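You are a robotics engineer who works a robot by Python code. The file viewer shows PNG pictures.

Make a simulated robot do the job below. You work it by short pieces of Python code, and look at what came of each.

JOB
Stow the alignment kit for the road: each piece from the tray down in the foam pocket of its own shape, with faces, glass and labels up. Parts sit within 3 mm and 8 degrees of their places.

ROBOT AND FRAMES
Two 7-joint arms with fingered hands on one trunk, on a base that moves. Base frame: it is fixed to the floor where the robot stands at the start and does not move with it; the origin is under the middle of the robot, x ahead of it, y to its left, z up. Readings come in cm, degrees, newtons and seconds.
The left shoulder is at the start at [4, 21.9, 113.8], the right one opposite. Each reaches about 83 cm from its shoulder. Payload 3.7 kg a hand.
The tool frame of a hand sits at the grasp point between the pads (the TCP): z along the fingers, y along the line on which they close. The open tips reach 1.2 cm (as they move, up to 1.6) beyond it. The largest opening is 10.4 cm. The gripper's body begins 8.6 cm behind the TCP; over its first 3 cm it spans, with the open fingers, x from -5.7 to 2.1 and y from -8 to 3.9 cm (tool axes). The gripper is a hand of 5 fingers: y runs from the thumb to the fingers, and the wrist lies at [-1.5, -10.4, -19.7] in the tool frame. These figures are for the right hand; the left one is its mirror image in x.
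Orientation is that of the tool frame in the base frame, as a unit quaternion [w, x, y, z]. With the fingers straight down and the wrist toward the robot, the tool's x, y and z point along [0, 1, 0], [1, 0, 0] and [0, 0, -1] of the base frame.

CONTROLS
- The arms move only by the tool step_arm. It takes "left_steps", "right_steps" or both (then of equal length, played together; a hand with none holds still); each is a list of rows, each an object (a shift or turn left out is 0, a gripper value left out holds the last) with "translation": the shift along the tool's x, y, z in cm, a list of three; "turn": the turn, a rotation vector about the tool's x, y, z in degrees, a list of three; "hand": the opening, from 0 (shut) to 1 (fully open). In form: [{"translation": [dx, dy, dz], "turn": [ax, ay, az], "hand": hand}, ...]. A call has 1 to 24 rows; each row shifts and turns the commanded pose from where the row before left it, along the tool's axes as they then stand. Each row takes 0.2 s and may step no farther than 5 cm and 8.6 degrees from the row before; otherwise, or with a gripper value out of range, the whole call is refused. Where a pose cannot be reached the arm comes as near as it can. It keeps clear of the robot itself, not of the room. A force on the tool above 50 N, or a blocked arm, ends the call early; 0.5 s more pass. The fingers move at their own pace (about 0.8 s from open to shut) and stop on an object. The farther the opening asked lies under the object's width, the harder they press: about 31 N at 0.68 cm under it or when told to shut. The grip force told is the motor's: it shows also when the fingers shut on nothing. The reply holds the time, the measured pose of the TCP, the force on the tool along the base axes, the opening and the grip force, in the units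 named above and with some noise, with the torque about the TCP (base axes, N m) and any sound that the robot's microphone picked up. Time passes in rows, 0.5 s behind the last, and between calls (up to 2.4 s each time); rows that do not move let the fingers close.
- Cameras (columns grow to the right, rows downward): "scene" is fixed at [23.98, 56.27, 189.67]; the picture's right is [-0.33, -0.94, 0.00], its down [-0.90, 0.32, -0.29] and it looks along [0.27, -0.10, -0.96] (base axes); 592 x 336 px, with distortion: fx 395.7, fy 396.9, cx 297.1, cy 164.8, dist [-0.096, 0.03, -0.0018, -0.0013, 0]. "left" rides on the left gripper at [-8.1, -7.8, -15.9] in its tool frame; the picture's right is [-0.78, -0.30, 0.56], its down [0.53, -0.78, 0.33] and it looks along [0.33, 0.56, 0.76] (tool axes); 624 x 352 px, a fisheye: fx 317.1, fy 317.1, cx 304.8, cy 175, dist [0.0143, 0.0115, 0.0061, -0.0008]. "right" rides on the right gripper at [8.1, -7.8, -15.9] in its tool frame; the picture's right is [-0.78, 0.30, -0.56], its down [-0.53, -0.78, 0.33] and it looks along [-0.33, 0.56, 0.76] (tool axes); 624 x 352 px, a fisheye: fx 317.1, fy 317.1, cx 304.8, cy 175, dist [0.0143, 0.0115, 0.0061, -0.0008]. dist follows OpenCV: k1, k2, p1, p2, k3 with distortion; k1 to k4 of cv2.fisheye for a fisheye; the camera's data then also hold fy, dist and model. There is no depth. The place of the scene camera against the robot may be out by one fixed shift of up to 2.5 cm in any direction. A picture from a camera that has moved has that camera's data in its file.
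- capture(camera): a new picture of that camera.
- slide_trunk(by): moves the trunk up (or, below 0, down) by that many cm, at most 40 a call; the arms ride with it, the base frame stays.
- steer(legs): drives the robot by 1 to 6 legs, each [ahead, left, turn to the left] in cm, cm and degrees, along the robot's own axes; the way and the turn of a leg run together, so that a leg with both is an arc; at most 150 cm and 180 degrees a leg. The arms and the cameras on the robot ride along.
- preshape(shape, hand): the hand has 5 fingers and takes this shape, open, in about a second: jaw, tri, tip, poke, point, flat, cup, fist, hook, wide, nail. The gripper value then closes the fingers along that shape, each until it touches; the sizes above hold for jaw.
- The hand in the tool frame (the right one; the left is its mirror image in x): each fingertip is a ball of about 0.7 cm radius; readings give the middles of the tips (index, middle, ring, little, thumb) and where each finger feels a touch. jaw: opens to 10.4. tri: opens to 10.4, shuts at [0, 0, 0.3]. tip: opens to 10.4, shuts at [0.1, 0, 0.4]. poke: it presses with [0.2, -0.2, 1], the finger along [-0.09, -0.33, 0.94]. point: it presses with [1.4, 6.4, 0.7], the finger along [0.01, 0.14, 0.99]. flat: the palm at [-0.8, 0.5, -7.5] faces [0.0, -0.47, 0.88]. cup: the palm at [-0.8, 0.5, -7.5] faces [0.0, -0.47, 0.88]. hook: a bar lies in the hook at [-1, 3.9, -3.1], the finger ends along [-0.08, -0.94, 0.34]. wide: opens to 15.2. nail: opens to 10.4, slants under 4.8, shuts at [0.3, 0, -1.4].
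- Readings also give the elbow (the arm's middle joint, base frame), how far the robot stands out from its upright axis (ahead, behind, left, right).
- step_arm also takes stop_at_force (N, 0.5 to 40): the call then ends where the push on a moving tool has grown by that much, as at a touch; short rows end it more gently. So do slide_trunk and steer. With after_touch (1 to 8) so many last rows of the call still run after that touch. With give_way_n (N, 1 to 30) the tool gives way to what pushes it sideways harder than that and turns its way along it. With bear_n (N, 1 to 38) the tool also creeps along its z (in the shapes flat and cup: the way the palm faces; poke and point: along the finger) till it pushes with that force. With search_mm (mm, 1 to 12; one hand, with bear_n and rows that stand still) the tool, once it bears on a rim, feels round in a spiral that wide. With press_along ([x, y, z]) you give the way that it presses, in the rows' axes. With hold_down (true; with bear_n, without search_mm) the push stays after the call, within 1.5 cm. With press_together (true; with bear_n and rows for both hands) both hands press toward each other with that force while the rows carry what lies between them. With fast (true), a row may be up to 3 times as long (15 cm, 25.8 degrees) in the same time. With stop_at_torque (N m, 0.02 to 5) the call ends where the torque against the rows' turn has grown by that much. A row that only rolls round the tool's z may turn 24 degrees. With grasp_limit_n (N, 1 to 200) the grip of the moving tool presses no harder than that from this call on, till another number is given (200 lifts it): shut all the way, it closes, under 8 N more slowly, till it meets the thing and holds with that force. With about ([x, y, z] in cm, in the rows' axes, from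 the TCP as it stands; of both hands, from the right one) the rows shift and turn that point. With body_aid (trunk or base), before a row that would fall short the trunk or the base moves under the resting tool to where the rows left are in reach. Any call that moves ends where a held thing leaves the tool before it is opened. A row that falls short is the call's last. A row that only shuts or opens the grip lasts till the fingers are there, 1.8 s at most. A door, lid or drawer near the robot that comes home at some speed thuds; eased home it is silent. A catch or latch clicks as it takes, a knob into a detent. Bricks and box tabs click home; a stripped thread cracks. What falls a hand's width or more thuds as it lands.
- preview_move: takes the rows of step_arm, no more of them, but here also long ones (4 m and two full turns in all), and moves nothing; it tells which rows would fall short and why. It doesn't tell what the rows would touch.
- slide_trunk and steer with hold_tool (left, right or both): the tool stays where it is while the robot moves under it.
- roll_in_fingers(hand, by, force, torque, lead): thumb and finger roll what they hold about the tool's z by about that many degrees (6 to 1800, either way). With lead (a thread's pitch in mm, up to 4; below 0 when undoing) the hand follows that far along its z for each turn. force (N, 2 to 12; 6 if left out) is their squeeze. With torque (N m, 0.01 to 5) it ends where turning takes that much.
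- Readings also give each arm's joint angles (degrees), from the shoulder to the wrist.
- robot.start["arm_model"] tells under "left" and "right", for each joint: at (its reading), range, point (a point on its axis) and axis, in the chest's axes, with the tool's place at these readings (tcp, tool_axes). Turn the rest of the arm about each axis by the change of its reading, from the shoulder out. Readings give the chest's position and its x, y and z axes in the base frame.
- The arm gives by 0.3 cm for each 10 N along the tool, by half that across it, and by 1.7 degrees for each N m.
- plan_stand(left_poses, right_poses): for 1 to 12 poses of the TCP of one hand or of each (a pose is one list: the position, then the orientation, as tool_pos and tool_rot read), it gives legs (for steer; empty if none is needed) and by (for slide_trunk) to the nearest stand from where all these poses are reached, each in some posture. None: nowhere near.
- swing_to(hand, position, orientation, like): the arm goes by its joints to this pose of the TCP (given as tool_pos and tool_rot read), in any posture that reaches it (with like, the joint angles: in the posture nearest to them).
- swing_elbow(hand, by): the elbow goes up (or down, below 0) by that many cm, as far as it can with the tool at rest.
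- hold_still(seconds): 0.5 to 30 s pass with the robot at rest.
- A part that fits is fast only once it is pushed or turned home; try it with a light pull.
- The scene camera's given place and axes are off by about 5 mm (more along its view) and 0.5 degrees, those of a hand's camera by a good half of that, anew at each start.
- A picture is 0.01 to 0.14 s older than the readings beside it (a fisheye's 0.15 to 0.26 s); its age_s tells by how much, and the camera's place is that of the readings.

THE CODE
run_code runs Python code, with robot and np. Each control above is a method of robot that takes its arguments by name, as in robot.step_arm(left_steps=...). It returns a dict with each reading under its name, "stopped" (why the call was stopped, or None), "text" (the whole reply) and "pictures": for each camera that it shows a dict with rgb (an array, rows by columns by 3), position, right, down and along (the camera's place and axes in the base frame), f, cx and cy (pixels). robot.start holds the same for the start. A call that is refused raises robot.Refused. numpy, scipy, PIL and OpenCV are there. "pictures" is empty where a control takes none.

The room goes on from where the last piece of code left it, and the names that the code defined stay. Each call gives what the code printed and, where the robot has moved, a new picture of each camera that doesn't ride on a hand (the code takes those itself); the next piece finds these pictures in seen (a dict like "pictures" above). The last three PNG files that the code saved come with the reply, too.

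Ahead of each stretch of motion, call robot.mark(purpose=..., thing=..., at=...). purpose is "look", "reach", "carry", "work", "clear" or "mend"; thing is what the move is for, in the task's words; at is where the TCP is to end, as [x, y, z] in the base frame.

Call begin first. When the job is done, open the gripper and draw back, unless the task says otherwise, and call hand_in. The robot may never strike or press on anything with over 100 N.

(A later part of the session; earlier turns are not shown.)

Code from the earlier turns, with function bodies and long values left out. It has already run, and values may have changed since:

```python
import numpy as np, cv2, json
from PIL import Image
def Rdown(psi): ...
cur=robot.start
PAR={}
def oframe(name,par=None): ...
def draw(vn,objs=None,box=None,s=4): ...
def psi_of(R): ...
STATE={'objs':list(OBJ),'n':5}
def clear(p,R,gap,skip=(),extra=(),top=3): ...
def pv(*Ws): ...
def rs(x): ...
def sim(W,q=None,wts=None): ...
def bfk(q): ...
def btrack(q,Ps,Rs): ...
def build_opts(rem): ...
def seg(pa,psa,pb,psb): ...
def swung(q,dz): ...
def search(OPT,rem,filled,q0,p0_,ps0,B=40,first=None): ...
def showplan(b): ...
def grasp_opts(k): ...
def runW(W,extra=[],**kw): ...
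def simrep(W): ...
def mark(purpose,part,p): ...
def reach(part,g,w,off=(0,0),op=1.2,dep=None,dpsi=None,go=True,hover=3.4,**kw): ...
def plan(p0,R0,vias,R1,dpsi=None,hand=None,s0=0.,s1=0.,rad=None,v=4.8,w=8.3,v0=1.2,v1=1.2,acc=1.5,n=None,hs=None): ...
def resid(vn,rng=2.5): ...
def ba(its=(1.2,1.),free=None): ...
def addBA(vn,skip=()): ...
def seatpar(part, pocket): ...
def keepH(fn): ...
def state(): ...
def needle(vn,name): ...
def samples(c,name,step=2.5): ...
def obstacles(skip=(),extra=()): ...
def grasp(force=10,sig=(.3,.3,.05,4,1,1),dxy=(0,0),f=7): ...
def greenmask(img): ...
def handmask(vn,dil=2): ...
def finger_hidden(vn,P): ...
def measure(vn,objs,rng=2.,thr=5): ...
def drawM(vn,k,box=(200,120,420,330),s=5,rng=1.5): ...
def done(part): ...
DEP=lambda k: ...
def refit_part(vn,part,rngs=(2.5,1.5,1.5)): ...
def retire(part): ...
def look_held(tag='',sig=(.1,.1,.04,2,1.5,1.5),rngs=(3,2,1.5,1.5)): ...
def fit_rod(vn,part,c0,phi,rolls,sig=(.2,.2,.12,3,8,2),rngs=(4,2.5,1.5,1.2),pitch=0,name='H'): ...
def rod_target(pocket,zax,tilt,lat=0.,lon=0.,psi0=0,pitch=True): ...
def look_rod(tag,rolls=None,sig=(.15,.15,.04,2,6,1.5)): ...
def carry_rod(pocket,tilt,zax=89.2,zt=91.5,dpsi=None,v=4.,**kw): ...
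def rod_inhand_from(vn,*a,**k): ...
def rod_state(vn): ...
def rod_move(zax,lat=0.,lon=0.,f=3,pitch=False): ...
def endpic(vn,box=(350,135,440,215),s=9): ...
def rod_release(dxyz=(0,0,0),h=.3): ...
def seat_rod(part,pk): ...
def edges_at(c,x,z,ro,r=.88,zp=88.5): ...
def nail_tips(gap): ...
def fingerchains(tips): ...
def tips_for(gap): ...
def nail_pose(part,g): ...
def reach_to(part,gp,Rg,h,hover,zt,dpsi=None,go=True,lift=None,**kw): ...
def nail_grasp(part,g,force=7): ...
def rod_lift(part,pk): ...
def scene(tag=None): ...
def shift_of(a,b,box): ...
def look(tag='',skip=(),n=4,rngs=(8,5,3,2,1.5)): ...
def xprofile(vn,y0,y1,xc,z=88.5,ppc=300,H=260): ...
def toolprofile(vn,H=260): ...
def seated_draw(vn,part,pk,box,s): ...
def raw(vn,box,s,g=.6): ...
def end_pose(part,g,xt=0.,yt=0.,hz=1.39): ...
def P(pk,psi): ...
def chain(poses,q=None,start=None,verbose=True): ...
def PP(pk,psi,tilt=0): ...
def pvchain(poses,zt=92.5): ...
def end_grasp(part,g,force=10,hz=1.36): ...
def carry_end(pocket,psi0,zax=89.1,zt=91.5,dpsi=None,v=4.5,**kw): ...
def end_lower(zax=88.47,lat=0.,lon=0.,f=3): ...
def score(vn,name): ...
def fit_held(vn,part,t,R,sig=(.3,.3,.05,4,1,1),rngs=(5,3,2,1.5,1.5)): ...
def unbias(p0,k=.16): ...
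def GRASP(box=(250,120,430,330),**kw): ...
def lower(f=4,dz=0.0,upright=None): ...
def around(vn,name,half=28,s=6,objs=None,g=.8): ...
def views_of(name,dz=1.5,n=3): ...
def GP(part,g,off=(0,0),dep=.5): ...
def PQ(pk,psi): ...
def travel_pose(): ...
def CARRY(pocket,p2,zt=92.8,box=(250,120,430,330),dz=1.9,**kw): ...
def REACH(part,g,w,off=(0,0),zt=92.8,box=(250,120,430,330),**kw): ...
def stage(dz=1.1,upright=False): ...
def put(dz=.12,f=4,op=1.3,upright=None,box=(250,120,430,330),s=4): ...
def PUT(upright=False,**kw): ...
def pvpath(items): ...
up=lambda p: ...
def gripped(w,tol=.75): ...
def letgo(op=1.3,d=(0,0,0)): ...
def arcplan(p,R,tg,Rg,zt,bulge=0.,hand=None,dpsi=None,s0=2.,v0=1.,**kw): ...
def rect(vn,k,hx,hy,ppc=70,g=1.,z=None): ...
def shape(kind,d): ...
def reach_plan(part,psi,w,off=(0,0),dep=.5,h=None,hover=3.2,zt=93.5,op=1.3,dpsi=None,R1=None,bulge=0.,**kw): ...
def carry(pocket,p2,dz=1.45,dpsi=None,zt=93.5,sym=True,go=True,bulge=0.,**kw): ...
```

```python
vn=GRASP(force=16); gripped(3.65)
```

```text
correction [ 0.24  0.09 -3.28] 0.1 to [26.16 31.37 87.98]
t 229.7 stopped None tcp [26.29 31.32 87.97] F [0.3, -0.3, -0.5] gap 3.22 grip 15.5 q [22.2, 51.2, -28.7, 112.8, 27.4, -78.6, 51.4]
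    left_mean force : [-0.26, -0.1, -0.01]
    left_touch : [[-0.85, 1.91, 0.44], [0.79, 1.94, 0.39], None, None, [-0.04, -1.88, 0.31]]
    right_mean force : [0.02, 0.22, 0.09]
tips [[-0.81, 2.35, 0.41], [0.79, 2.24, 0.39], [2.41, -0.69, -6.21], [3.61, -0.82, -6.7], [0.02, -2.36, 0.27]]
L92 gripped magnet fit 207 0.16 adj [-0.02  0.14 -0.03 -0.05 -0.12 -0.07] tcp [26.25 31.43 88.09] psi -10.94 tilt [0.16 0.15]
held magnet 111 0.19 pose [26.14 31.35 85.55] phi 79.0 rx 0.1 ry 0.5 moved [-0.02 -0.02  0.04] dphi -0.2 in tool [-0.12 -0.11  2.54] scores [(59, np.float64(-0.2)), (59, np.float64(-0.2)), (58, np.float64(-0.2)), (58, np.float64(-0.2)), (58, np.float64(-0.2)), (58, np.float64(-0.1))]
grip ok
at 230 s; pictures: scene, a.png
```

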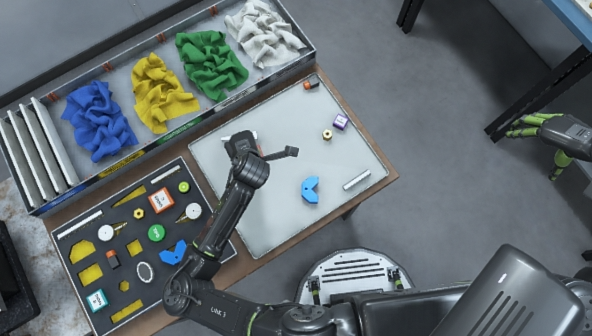

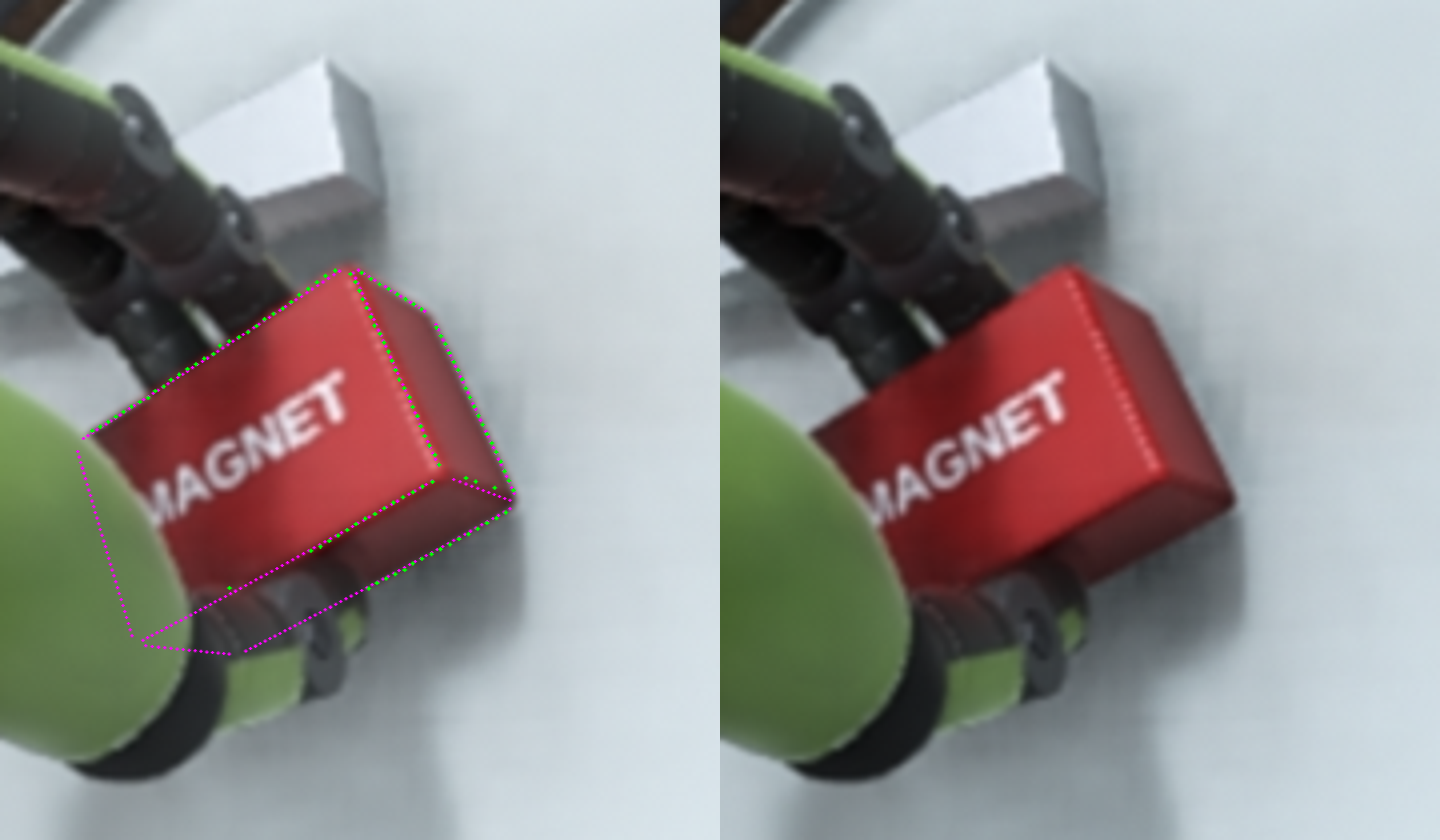

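```python
vn=CARRY('Pmagnet',0,zt=93.5,v=4.4); print(cur['left_force'] if 'left_force' in cur else '')
```

```text
rows 17 psi 0.0 clear [('s_teal', 0.84), ('s_plugB', 4.66), ('s_dialA', 5.81)]
sim: min margin 24 (joint 4) end [  3. 111. -78.  71.  39.  28.  85.]
preview 17 every row is in reach
t 234.6 stopped None tcp [20.92 82.63 91.11] F [-0.2, -0.6, -4.0] gap 3.15 grip 15.8 q [-0.6, 112.7, -76.7, 73.1, 46.5, 28.5, 80.4]
    left_touch : [[-0.83, 1.96, 0.42], [0.95, 1.89, 0.43], None, None, [-0.03, -1.9, 0.27]]
L93 over Pmagnet fit 1025 0.2 adj [-0.04  0.08  0.01 -0.06 -0.03 -0.04] tcp [20.83 82.75 91.14] psi 0.19 tilt [ 0.16 -0.26]
held magnet 110 0.13 pose [20.68 82.6  88.6 ] phi 91.1 rx -0.2 ry 0.6 moved [-0.05 -0.02  0.  ] dphi 0.9 in tool [-0.14 -0.15  2.54] scores [(43, np.float64(0.9)), (43, np.float64(0.9)), (43, np.float64(0.9)), (43, np.float64(0.9))]
  part at [20.69 82.6  88.6 ] phi 91.0
  off pocket [-0.18  0.    1.58] dphi 1.1
at 235 s; pictures: scene, a.png
```

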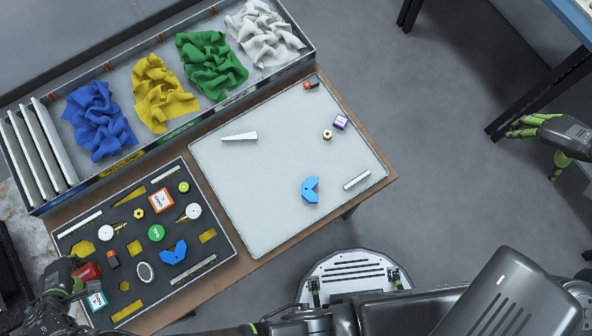

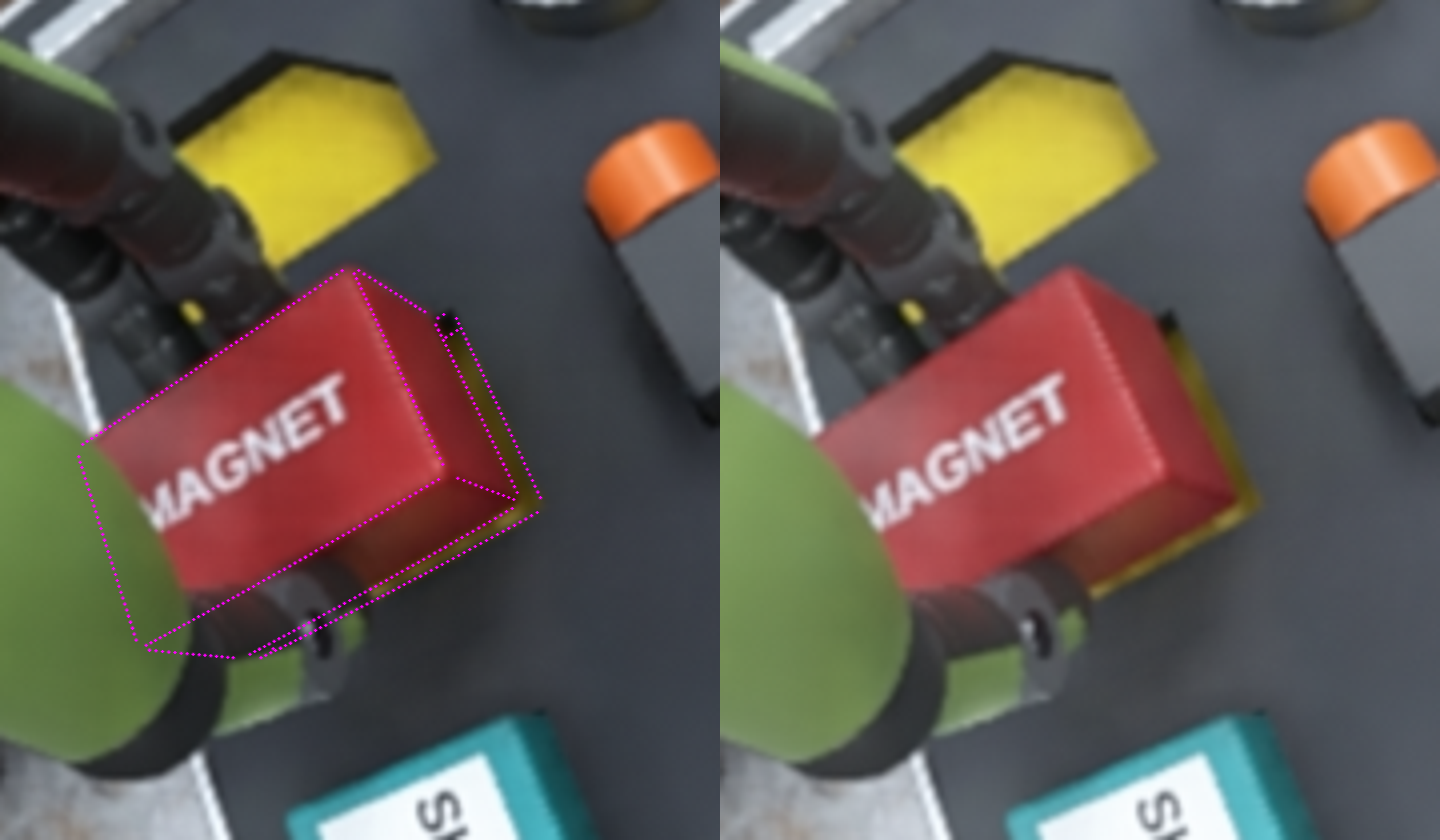

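```python
vn=PUT(dz=.08,f=5,op=1.2)
```

```text
stage shift [ 0.18  0.1  -0.48] turn [ 0.27  0.16 -1.07]
t 235.4 stopped None tcp [21.08 82.76 90.63] F [-0.4, 0.5, -4.4] gap 3.15 grip 16.1 q [-1.3, 111.5, -76.1, 71.5, 45.5, 29.5, 80.5]
    left_touch : [[-0.8, 1.93, 0.41], [0.9, 1.88, 0.4], None, None, [-0.01, -1.87, 0.32]]
L94 just over Pmagnet fit 1002 0.21 adj [-0.14 -0.01  0.17  0.01  0.03 -0.03] tcp [21.12 82.72 90.75] psi -0.87 tilt [ 0.13 -0.35]
held magnet 109 0.12 pose [20.95 82.56 88.22] phi 90.2 rx -0.2 ry 0.7 moved [-0.01 -0.01  0.01] dphi 0.2 in tool [-0.14 -0.17  2.53] scores [(41, np.float64(0.2)), (41, np.float64(0.2)), (41, np.float64(0.2)), (41, np.float64(0.2))]
  part at [20.95 82.56 88.22] phi 90.2
  off pocket [ 0.09 -0.04  1.2 ] dphi 0.2
shift [-0.08  0.02 -1.12] turn [ 0.36  0.14 -0.18] to z 89.63, left over floor 0.08
t 237.2 stopped None tcp [21.05 82.74 89.69] F [-0.4, -0.6, -3.0] gap 3.16 grip 15.8 q [-1.0, 110.1, -76.0, 71.0, 45.4, 28.5, 79.2]
    left_touch : [[-0.81, 1.99, 0.38], [0.87, 1.84, 0.42], None, None, [0.08, -1.99, 0.29]]
L95 down in Pmagnet fit 992 0.23 adj [-0.11 -0.08  0.02  0.09  0.07 -0.03] tcp [20.97 82.7  89.67] psi -1.31 tilt [-0.07  0.38]
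held magnet 71 0.17 pose [20.79 82.57 87.15] phi 89.5 rx -0.4 ry 0.1 moved [-0.   -0.01  0.  ] dphi -0.2 in tool [-0.15 -0.17  2.53] scores [(32, np.float64(-0.2)), (32, np.float64(-0.2)), (32, np.float64(-0.2)), (32, np.float64(-0.2))]
  part at [20.79 82.57 87.14] phi 89.5
  off pocket [-0.07 -0.03  0.12] dphi -0.5
t 238.7 stopped None tcp [20.88 82.52 89.59] F [-0.2, 0.7, 0.1] gap 4.89 grip 0.0 q [-0.8, 110.0, -76.2, 71.0, 45.5, 28.4, 79.0]
    left_mean force : [0.16, -0.13, -0.26]
    right_mean force : [-0.1, -0.07, -0.04]
tips [[-0.97, 3.25, 0.41], [0.83, 3.25, 0.44], [2.49, -0.76, -5.56], [3.68, -0.75, -6.34], [0.02, -3.16, 0.32]]
L96 seated magnet fit 922 0.22 adj [-0.13 -0.1   0.01  0.01 -0.1  -0.03] tcp [20.9  82.65 89.58] psi -1.32 tilt [-0.09  0.34]
SEAT magnet 75 0.14 offset [ 0.01 -0.01  0.05] dphi -0.9 rx -1.1 ry 0.1 sd [0.11 0.07 0.14 0.5  1.1  0.93]
at 239 s; pictures: scene, a.png
```

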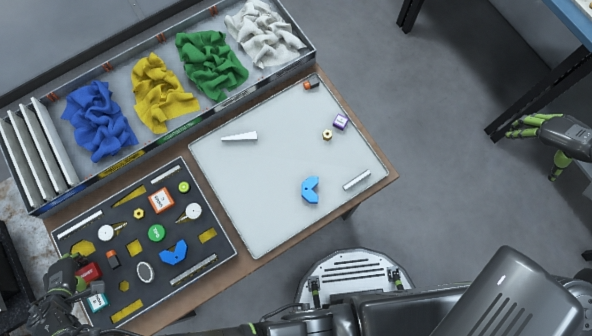

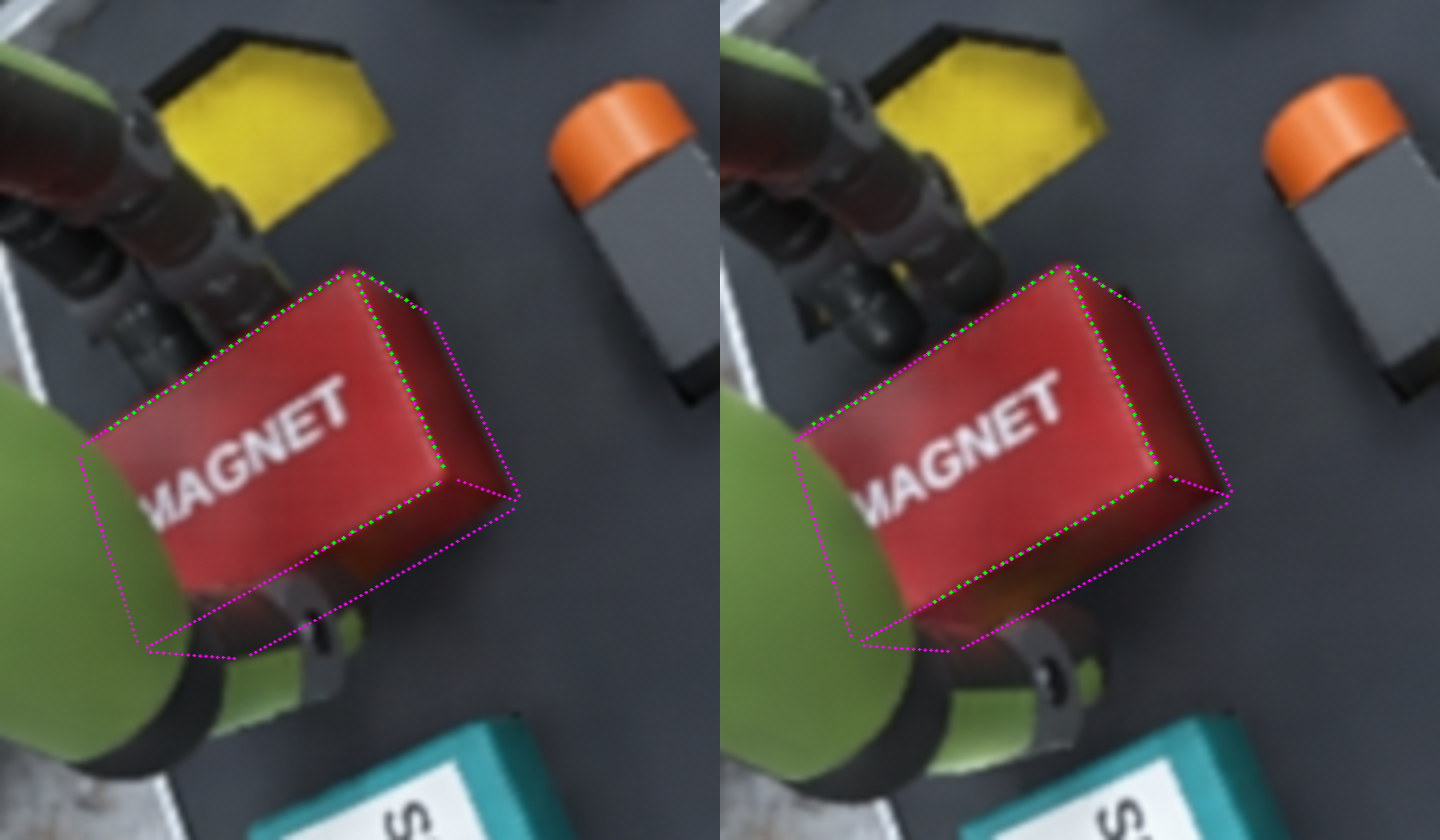

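```python
done('magnet')
vn=REACH('wedge',-87,1.72,(-.96,0),dep=.45,zt=93.2,box=(230,110,430,320))
```

```text
rows 16 psi -22.6 clear [('rim', 2.78), ('bin', 3.8)]
sim: min margin 0 (joint 1) end [-66. 136.  22.  96.  40. -22.  97.]
preview 17 every row is in reach
t 243.2 stopped None tcp [32.48 30.93 90.44] F [-0.1, 0.7, 0.4] gap 2.85 grip 0.2 q [-59.2, 136.7, 18.3, 98.6, 47.2, -21.4, 93.2]
L97 over wedge fit 50 0.05 adj [ 0.01  0.01  0.1  -0.02 -0.06  0.01] tcp [32.54 30.9  90.49] psi -22.19 tilt [ 0.09 -0.18]
refit wedge 110 0.29 [0.   0.03 0.1 ]
tips [[-0.9, 2.27, 0.44], [0.87, 2.21, 0.45], [2.53, -0.65, -5.6], [3.58, -0.76, -6.21], [0.02, -2.27, 0.29]]
at 243 s; pictures: scene, a.png
```

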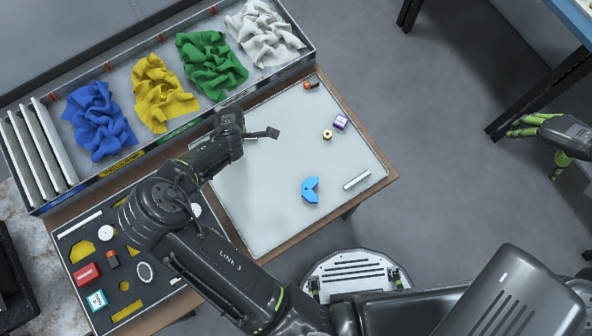

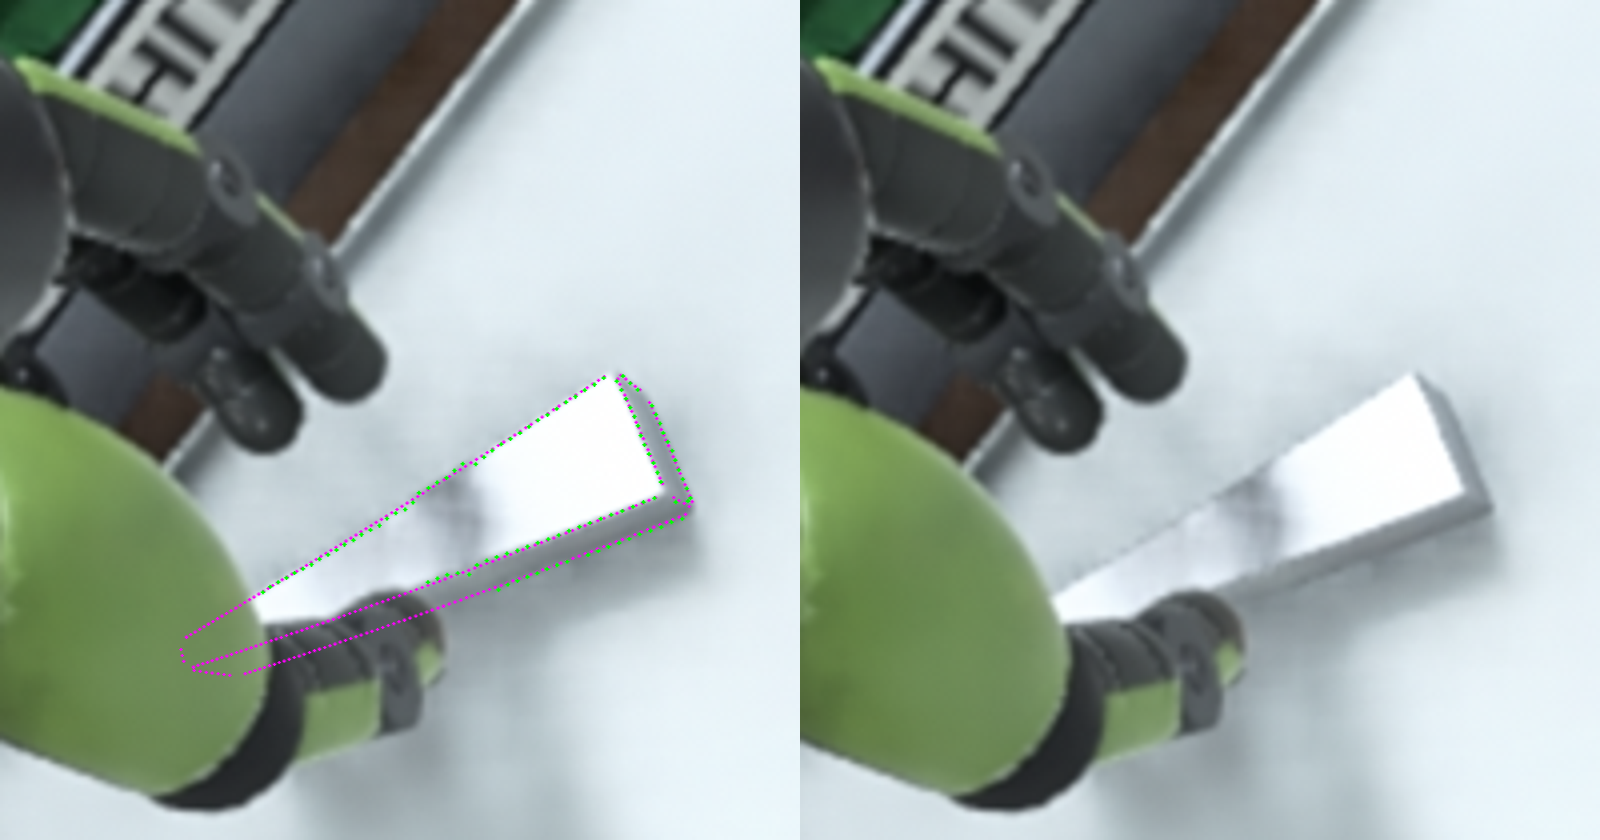

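```python
bx=(230,110,430,320); vn=GRASP(force=12,box=bx); gripped(1.72); print(cur['left_elbow'])
```

```text
correction [-0.13 -0.26 -3.36] -0.3 to [32.38 30.76 87.13]
t 246.2 stopped None tcp [32.48 30.52 87.2 ] F [0.7, -0.5, -0.5] gap 1.04 grip 12.3 q [-67.1, 135.4, 23.6, 95.8, 41.1, -22.7, 95.8]
    left_mean force : [0.16, -0.06, 0.32]
    left_touch : [[-0.84, 0.66, 0.56], [0.87, 0.69, 0.34], None, None, [0.01, -1.05, 0.32]]
    right_mean force : [-0.19, 0.16, -0.21]
tips [[-0.99, 1.1, 0.49], [0.89, 1.17, 0.41], [2.47, -0.71, -5.81], [3.55, -0.82, -6.49], [0.02, -1.52, 0.34]]
L98 gripped wedge fit 28 0.03 adj [-0.09 -0.   -0.04 -0.01  0.05  0.01] tcp [32.41 30.47 87.19] psi -22.71 tilt [-0.12 -0.18]
held wedge 85 0.21 pose [32.72 31.51 85.49] phi 61.9 rx 1.1 ry 0.4 moved [-0.08 -0.12 -0.02] dphi -2.5 in tool [ 1.09 -0.12  1.7 ] scores [(56, np.float64(-2.5)), (56, np.float64(-2.5)), (56, np.float64(-2.5)), (55, np.float64(-2.5)), (48, np.float64(-2.3)), (13, np.float64(4.8))]
grip ok
[41.92, 72.68, 128.86]
at 246 s; pictures: scene, a.png
```

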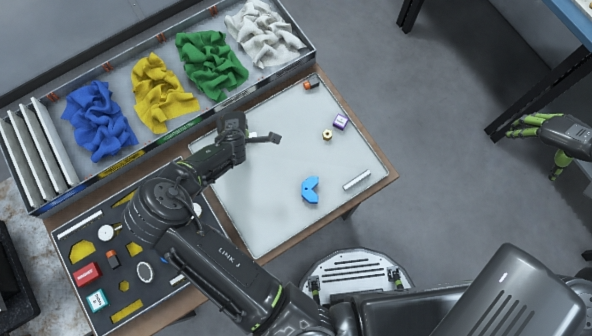

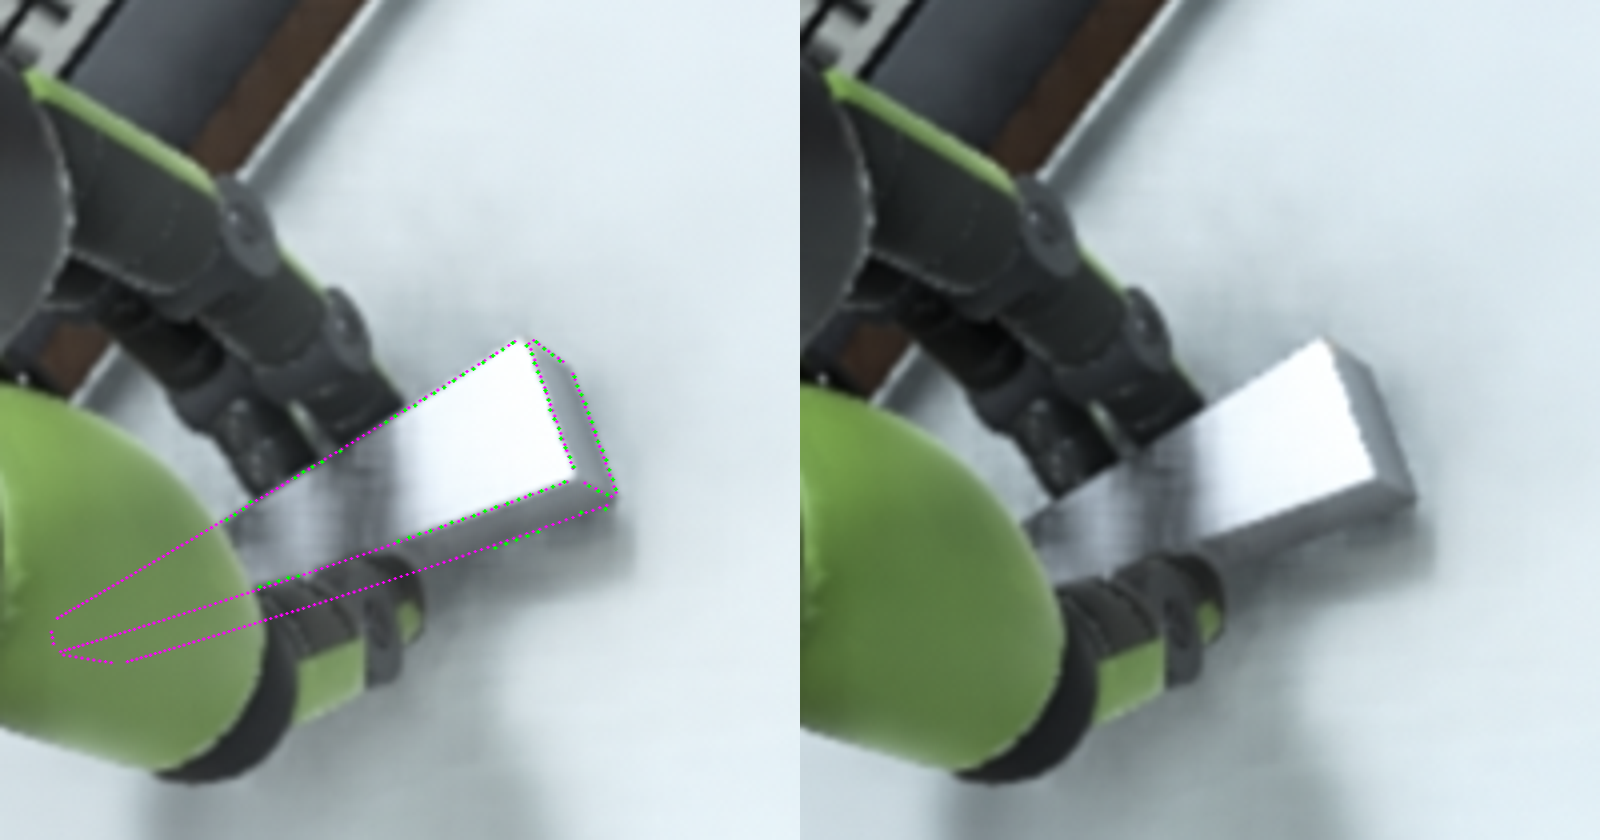

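```python
vn=CARRY('Pwedge',5,dz=2.1,box=bx,v=4.4)
```

```text
rows 13 psi 5.3 clear [('s_nutB', 1.05), ('s_orange', 2.83), ('bin', 2.92)]
sim: min margin 1 (joint 1) end [-34. 117. -23.  83.  95.  -5.  45.]
preview 13 every row is in reach
t 249.8 stopped None tcp [34.31 64.15 90.94] F [-0.6, 0.1, 0.0] gap 1.01 grip 11.9 q [-38.5, 122.8, -26.3, 83.8, 66.0, 0.8, 80.9]
    left_touch : [[-0.93, 0.73, 0.55], [0.93, 0.62, 0.42], None, None, [-0.08, -1.12, 0.27]]
L99 over Pwedge fit 596 0.36 adj [-0.09  0.1  -0.02 -0.1  -0.2   0.08] tcp [34.04 64.46 90.86] psi 5.23 tilt [0.19 0.24]
held wedge 90 0.12 pose [33.82 65.52 89.17] phi 90.5 rx 1.0 ry -1.2 moved [-0.01 -0.02  0.  ] dphi 0.6 in tool [ 1.07 -0.13  1.7 ] scores [(56, np.float64(0.6)), (56, np.float64(0.6)), (56, np.float64(0.6)), (56, np.float64(0.6))]
  part at [33.82 65.52 89.18] phi 90.5
  off pocket [0.12 0.24 2.16] dphi 0.6
at 250 s; pictures: scene, a.png
```

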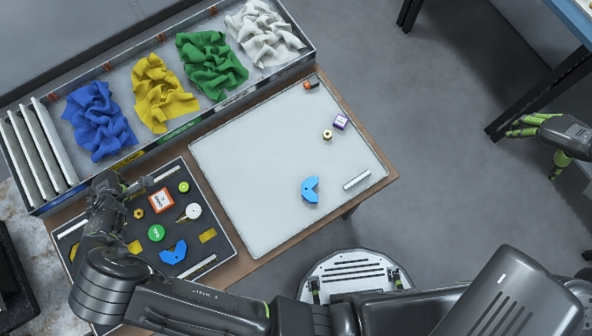

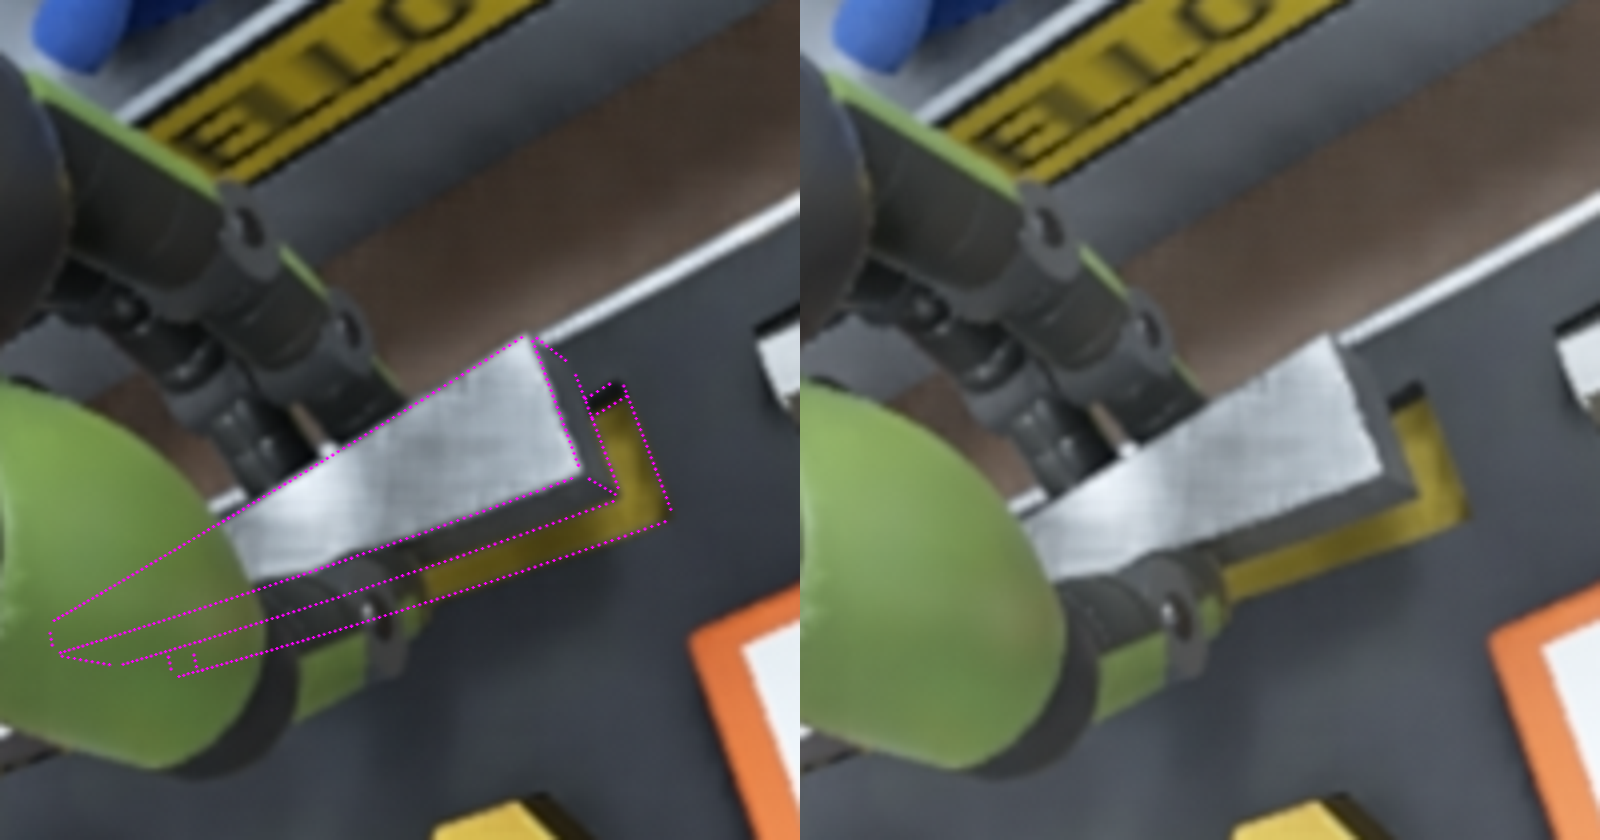

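```python
vn=stage(dz=1.15); Image.fromarray(np.hstack([draw(vn,['H','Pwedge'],bx,4),raw(vn,bx,4,.8)])).save('a.png')
```

```text
stage shift [-0.12 -0.12 -1.  ] turn [-0.25  0.25 -0.59]
t 250.7 stopped None tcp [33.92 64.09 89.91] F [0.4, 0.1, 0.1] gap 1.01 grip 12.4 q [-39.7, 121.2, -24.6, 83.3, 65.4, 0.6, 80.0]
    left_touch : [[-0.97, 0.73, 0.53], [1.0, 0.65, 0.35], None, None, [0.0, -1.12, 0.31]]
L100 just over Pwedge fit 610 0.38 adj [-0.07  0.12  0.07 -0.21 -0.19  0.1 ] tcp [33.82 64.21 89.92] psi 4.72 tilt [-0.09 -0.26]
held wedge 82 0.15 pose [33.61 65.25 88.22] phi 90.1 rx 0.9 ry -0.7 moved [ 0.01 -0.01  0.01] dphi 0.1 in tool [ 1.07 -0.12  1.69] scores [(56, np.float64(0.1)), (56, np.float64(0.1)), (56, np.float64(0.1)), (56, np.float64(0.1))]
  part at [33.61 65.25 88.23] phi 90.1
  off pocket [-0.09 -0.03  1.21] dphi 0.2
at 251 s; pictures: scene, a.png
```

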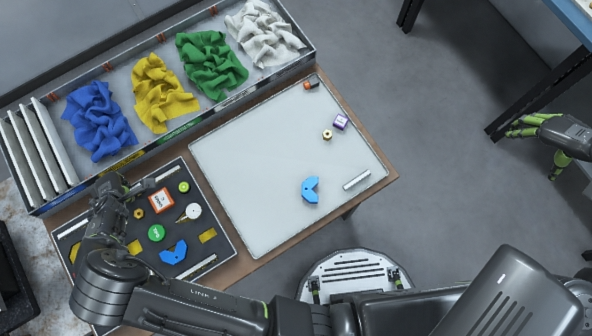

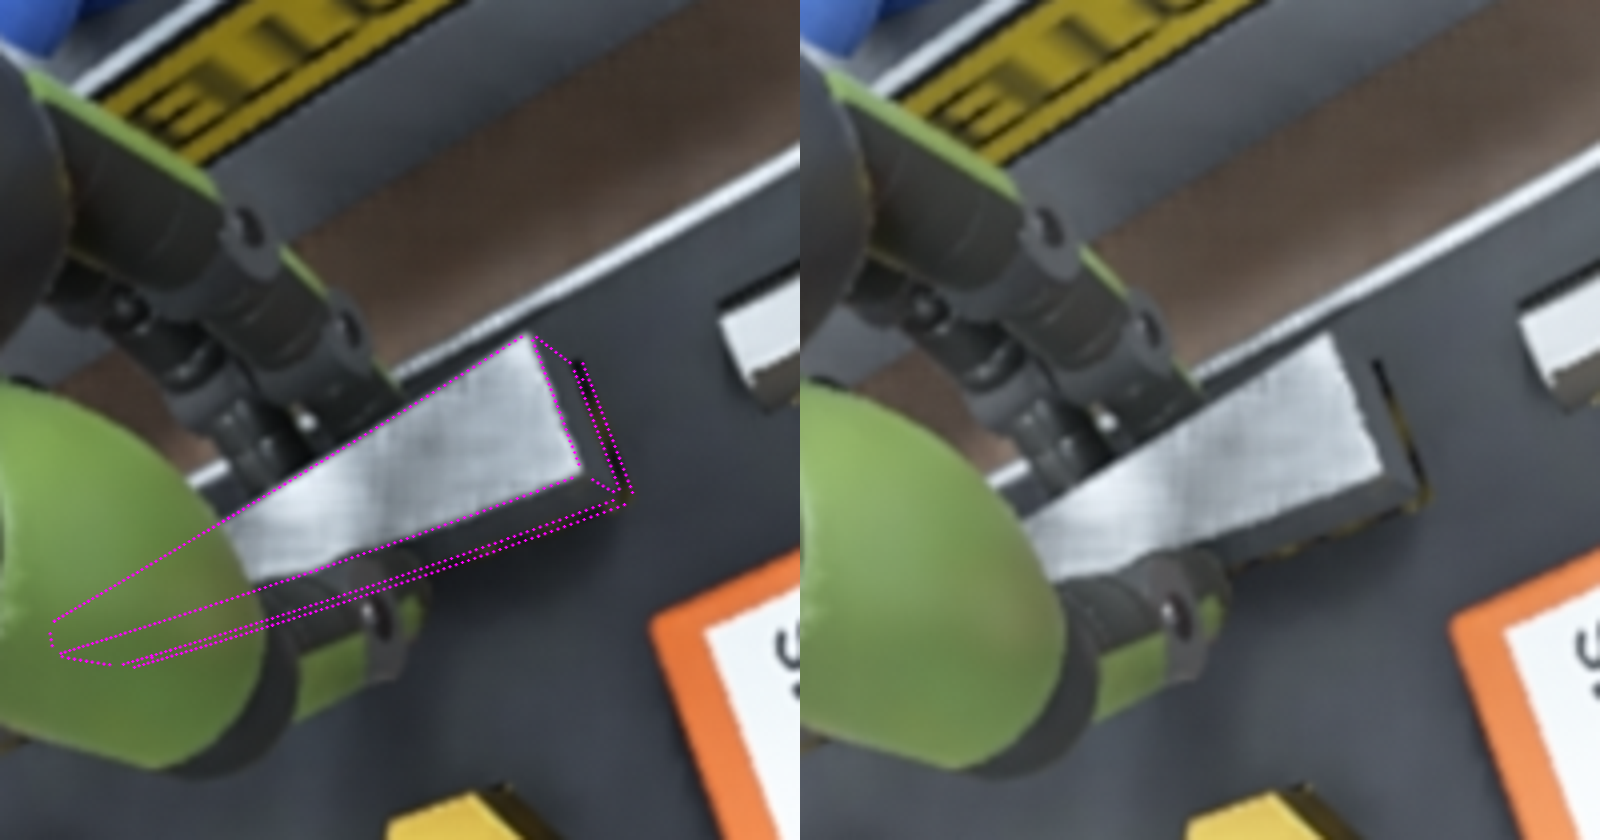

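```python
vn=lower(f=3,dz=.12); off=oframe('H')[0]-oframe('Pwedge')[0]; im1=drawM(vn,'H',bx,4)
if abs(PAR['H.ry'])<2.2 and np.hypot(*off[:2])<.18 and off[2]<.62 and not cur['stopped']:
    vn=letgo(1.0); Image.fromarray(np.hstack([im1,drawM(vn,'s_wedge',bx,4)])).save('a.png')
else: print('NOT released'); Image.fromarray(np.hstack([im1,raw(vn,bx,4,.8)])).save('a.png')
```

```text
shift [ 0.08  0.02 -1.09] turn [ 0.25 -0.05 -0.2 ] to z 89.18, left over floor 0.47
t 251.8 stopped None tcp [34.   64.08 89.16] F [0.7, 0.8, -0.5] gap 1.0 grip 11.8 q [-40.4, 119.7, -23.0, 82.7, 64.8, -0.3, 79.3]
    left_touch : [[-0.95, 0.67, 0.51], [0.92, 0.74, 0.45], None, None, [-0.13, -1.01, 0.26]]
L101 down in Pwedge fit 555 0.34 adj [-0.04 -0.05  0.19 -0.06 -0.07  0.18] tcp [33.87 64.22 89.28] psi 4.73 tilt [-0.21 -0.12]
held wedge 60 0.12 pose [33.68 65.27 87.59] phi 89.8 rx 0.6 ry -1.1 moved [0.03 0.   0.  ] dphi -0.3 in tool [ 1.06 -0.09  1.69] scores [(50, np.float64(-0.3)), (50, np.float64(-0.3)), (50, np.float64(-0.3)), (50, np.float64(-0.3))]
  part at [33.68 65.27 87.59] phi 89.8
  off pocket [-0.02 -0.01  0.56] dphi -0.1
t 253.3 stopped None tcp [33.91 64.2  89.26] F [-0.6, -0.6, -0.1] gap 2.74 grip 0.0 q [-40.3, 119.7, -23.1, 82.7, 64.8, -0.3, 79.3]
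    left_mean force : [0.16, -0.13, 0.23]
    left_touch : [[-0.49, 2.23, 1.05], None, None, None, None]
    right_mean force : [-0.18, -0.07, -0.1]
tips [[-0.88, 1.95, 0.3], [0.85, 2.02, 0.3], [2.55, -0.69, -5.56], [3.73, -0.74, -6.32], [0.01, -2.21, 0.22]]
L102 seated wedge fit 531 0.36 adj [-0.13  0.05 -0.11 -0.16 -0.01  0.11] tcp [33.78 64.23 89.2 ] psi 4.77 tilt [-0.29 -0.1 ]
SEAT wedge 77 0.11 offset [-0.04 -0.03 -0.1 ] dphi 0.4 rx -1.1 ry -0.9 sd [0.1  0.08 0.15 0.58 1.65 1.47]
at 253 s; pictures: scene, a.png
```

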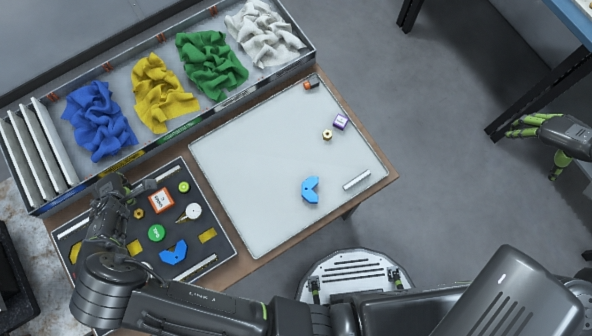

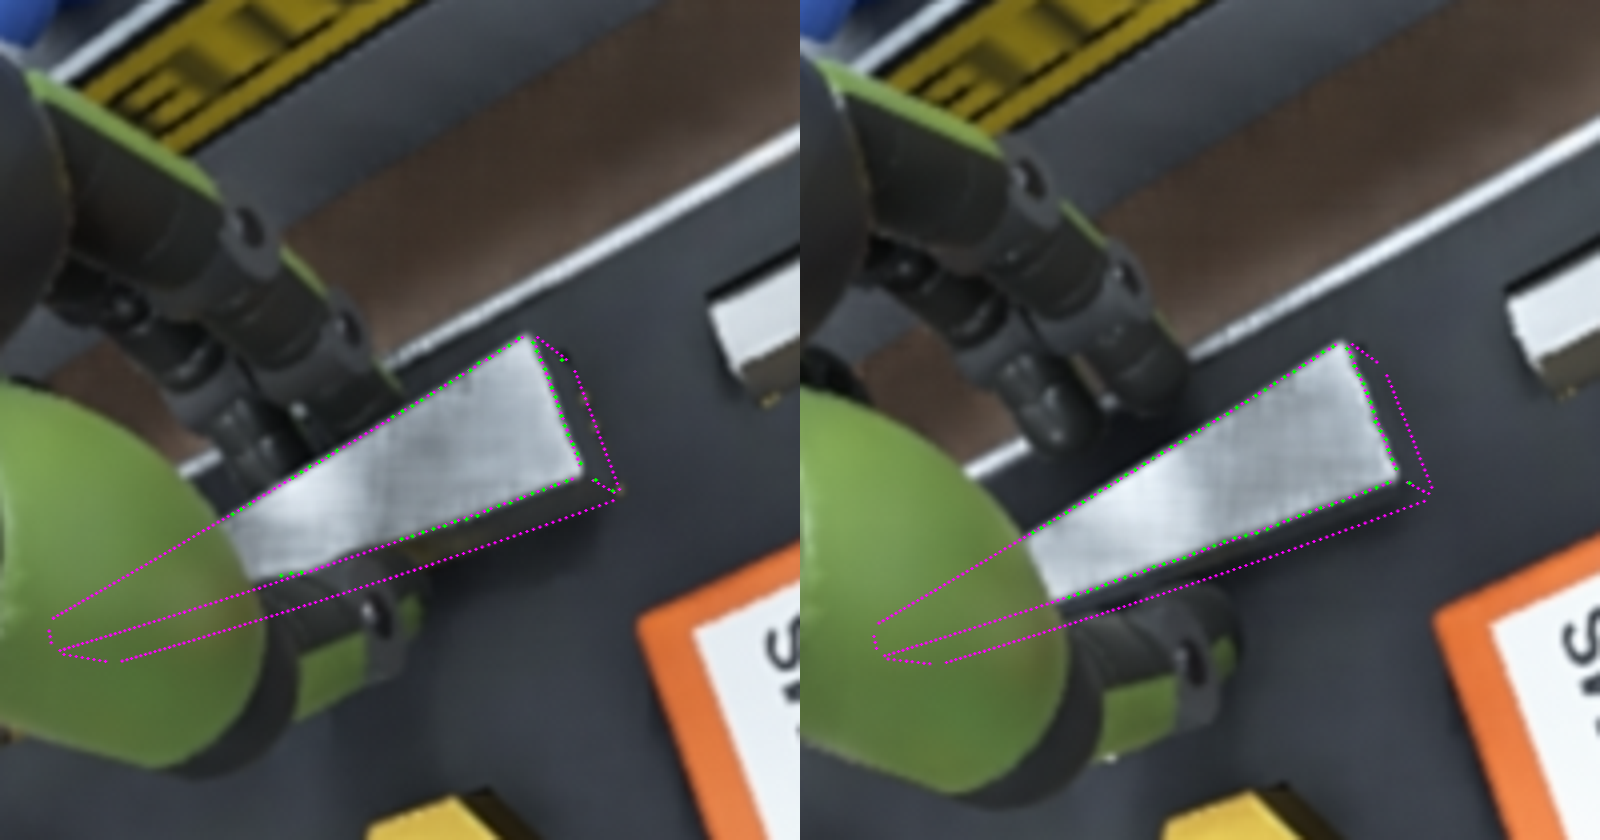

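```python
done('wedge'); travel_pose(); p,R=STATE['pose']
C={'plugA':GP('plugA',-90,(-.6,0),.4),'purple-90':GP('purple',-90),'purple0':GP('purple',0),'purple180':GP('purple',180),'nutA330':GP('nutA',330),'nutA90':GP('nutA',90),'nutA150':GP('nutA',150),'brA180':GP('brA',180,(-.75,0)),'brA0':GP('brA',0,(-.35,0))}
WW={'pl':2.06,'pu':3.28,'nu':2.39,'br':3.7}
for nm,(k,gp,Rg,_) in C.items():
    W=arcplan(p,R,gp+[0,0,3.4],Rg,92.8,0); print(nm,round(psi_of(Rg)),len(W),clear(gp,Rg,WW[k[:2]]+1.2,[k])); pv(W,[(gp,Rg,None)]); simrep(W)
for pk,w in(('Ppurple',3.28),('Phex2',2.39),('Pplug2',2.06)):
    print(pk,[(ps,clear(oframe(pk)[0]+[0,0,2.15],Rdown(ps),w+1.1,top=1)) for ps in((0,-90,90) if pk=='Ppurple' else (0,-60,60,-120) if pk=='Phex2' else (0,))])
print(cur['left_elbow'])
```

```text
plugA -7 17 [('rim', 0.22), ('bin', 0.79), ('purple', 7.82)]
preview 18 every row is in reach
sim: min margin 0 (joint 2) end [-66. 147.  35.  73.  77. -40. 100.]
purple-90 -61 17 [('rim', 0.19), ('nutA', 0.3), ('plugA', 9)]
preview 18 every row is in reach
sim: min margin 0 (joint 2) end [-66. 147.  34.  95.  55. -13.  78.]
purple0 29 17 [('rim', 0.81), ('nutA', 2.67), ('plugA', 8.98)]
preview 18 every row is in reach
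sim: min margin 0 (joint 2) end [-66. 147.  46.  91.  83. -73. 145.]
purple180 -151 24 [('rim', 0.36), ('nutA', 3.42), ('plugA', 9)]
preview 24 every row is in reach
sim: min margin 0 (joint 2) end [-66. 147.  29.  58.   4.  66.  57.]
nutA330 -113 20 [('purple', 0.39), ('rim', 4.56), ('brA', 9)]
preview 21 every row is in reach
sim: min margin 0 (joint 2) end [-66. 147.  27.  80.   9.  36.  79.]
nutA90 7 16 [('purple', 1.93), ('rim', 6.94), ('brA', 9)]
preview 17 every row is in reach
sim: min margin 0 (joint 2) end [-66. 147.  44. 104.  64. -66. 133.]
nutA150 67 16 [('purple', 0.87), ('rim', 4.63), ('brA', 8.63)]
preview 17 every row is in reach
sim: min margin 0 (joint 2) end [-66. 147.  44.  84. 105. -81. 164.]
brA180 56 14 [('rodSA', 4.86), ('rim', 5.35), ('bin', 9)]
preview 15 every row is in reach
sim: min margin 0 (joint 2) end [-66. 147.  46. 120.  87. -84. 172.]
brA0 -124 20 [('rodSA', 4.57), ('rim', 4.61), ('bin', 9)]
preview 21 every row is in reach
sim: min margin 0 (joint 2) end [-55. 147.  13. 111.  12.  29.  57.]
Ppurple [(0, [('s_mirror', 0.3)]), (-90, [('s_plugB', 0.54)]), (90, [('s_plugB', 0.73)])]
Phex2 [(0, [('s_plugB', 1.43)]), (-60, [('s_teal', 1.29)]), (60, [('s_teal', 1.11)]), (-120, [('s_teal', 1.29)])]
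Pplug2 [(0, [('s_rodLB', 1.38)])]
[32.83, 81.18, 131.75]
at 253 s; pictures: scene
```

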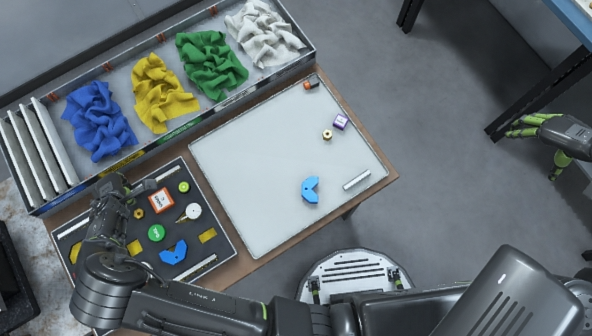

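```python
if pvchain([GP('plugA',-90,(-.6,0),.42),PQ('Pplug2',0)],zt=92.8):
    vn=REACH('plugA',-90,2.06,(-.6,0),dep=.42,op=1.1); print(cur['left_elbow'])
```

```text
every row is in reach
rows 17 psi -7.0 clear [('rim', 0.21), ('bin', 0.81), ('purple', 7.84)]
sim: min margin 0 (joint 2) end [-66. 147.  33.  73.  73. -37. 106.]
preview 18 left hand would fall short: row 11, 12, 13, 14, 15, 16, 18 (row 11: joint 1, 2 at its end (1 is at the shoulder); short by 2.9 cm and 1.0 degrees; another posture of the arm reaches the last pose; with body_aid the robot looks for a place from which the rows are in reach)
[32.83, 81.18, 131.75]
at 253 s; pictures: scene
```

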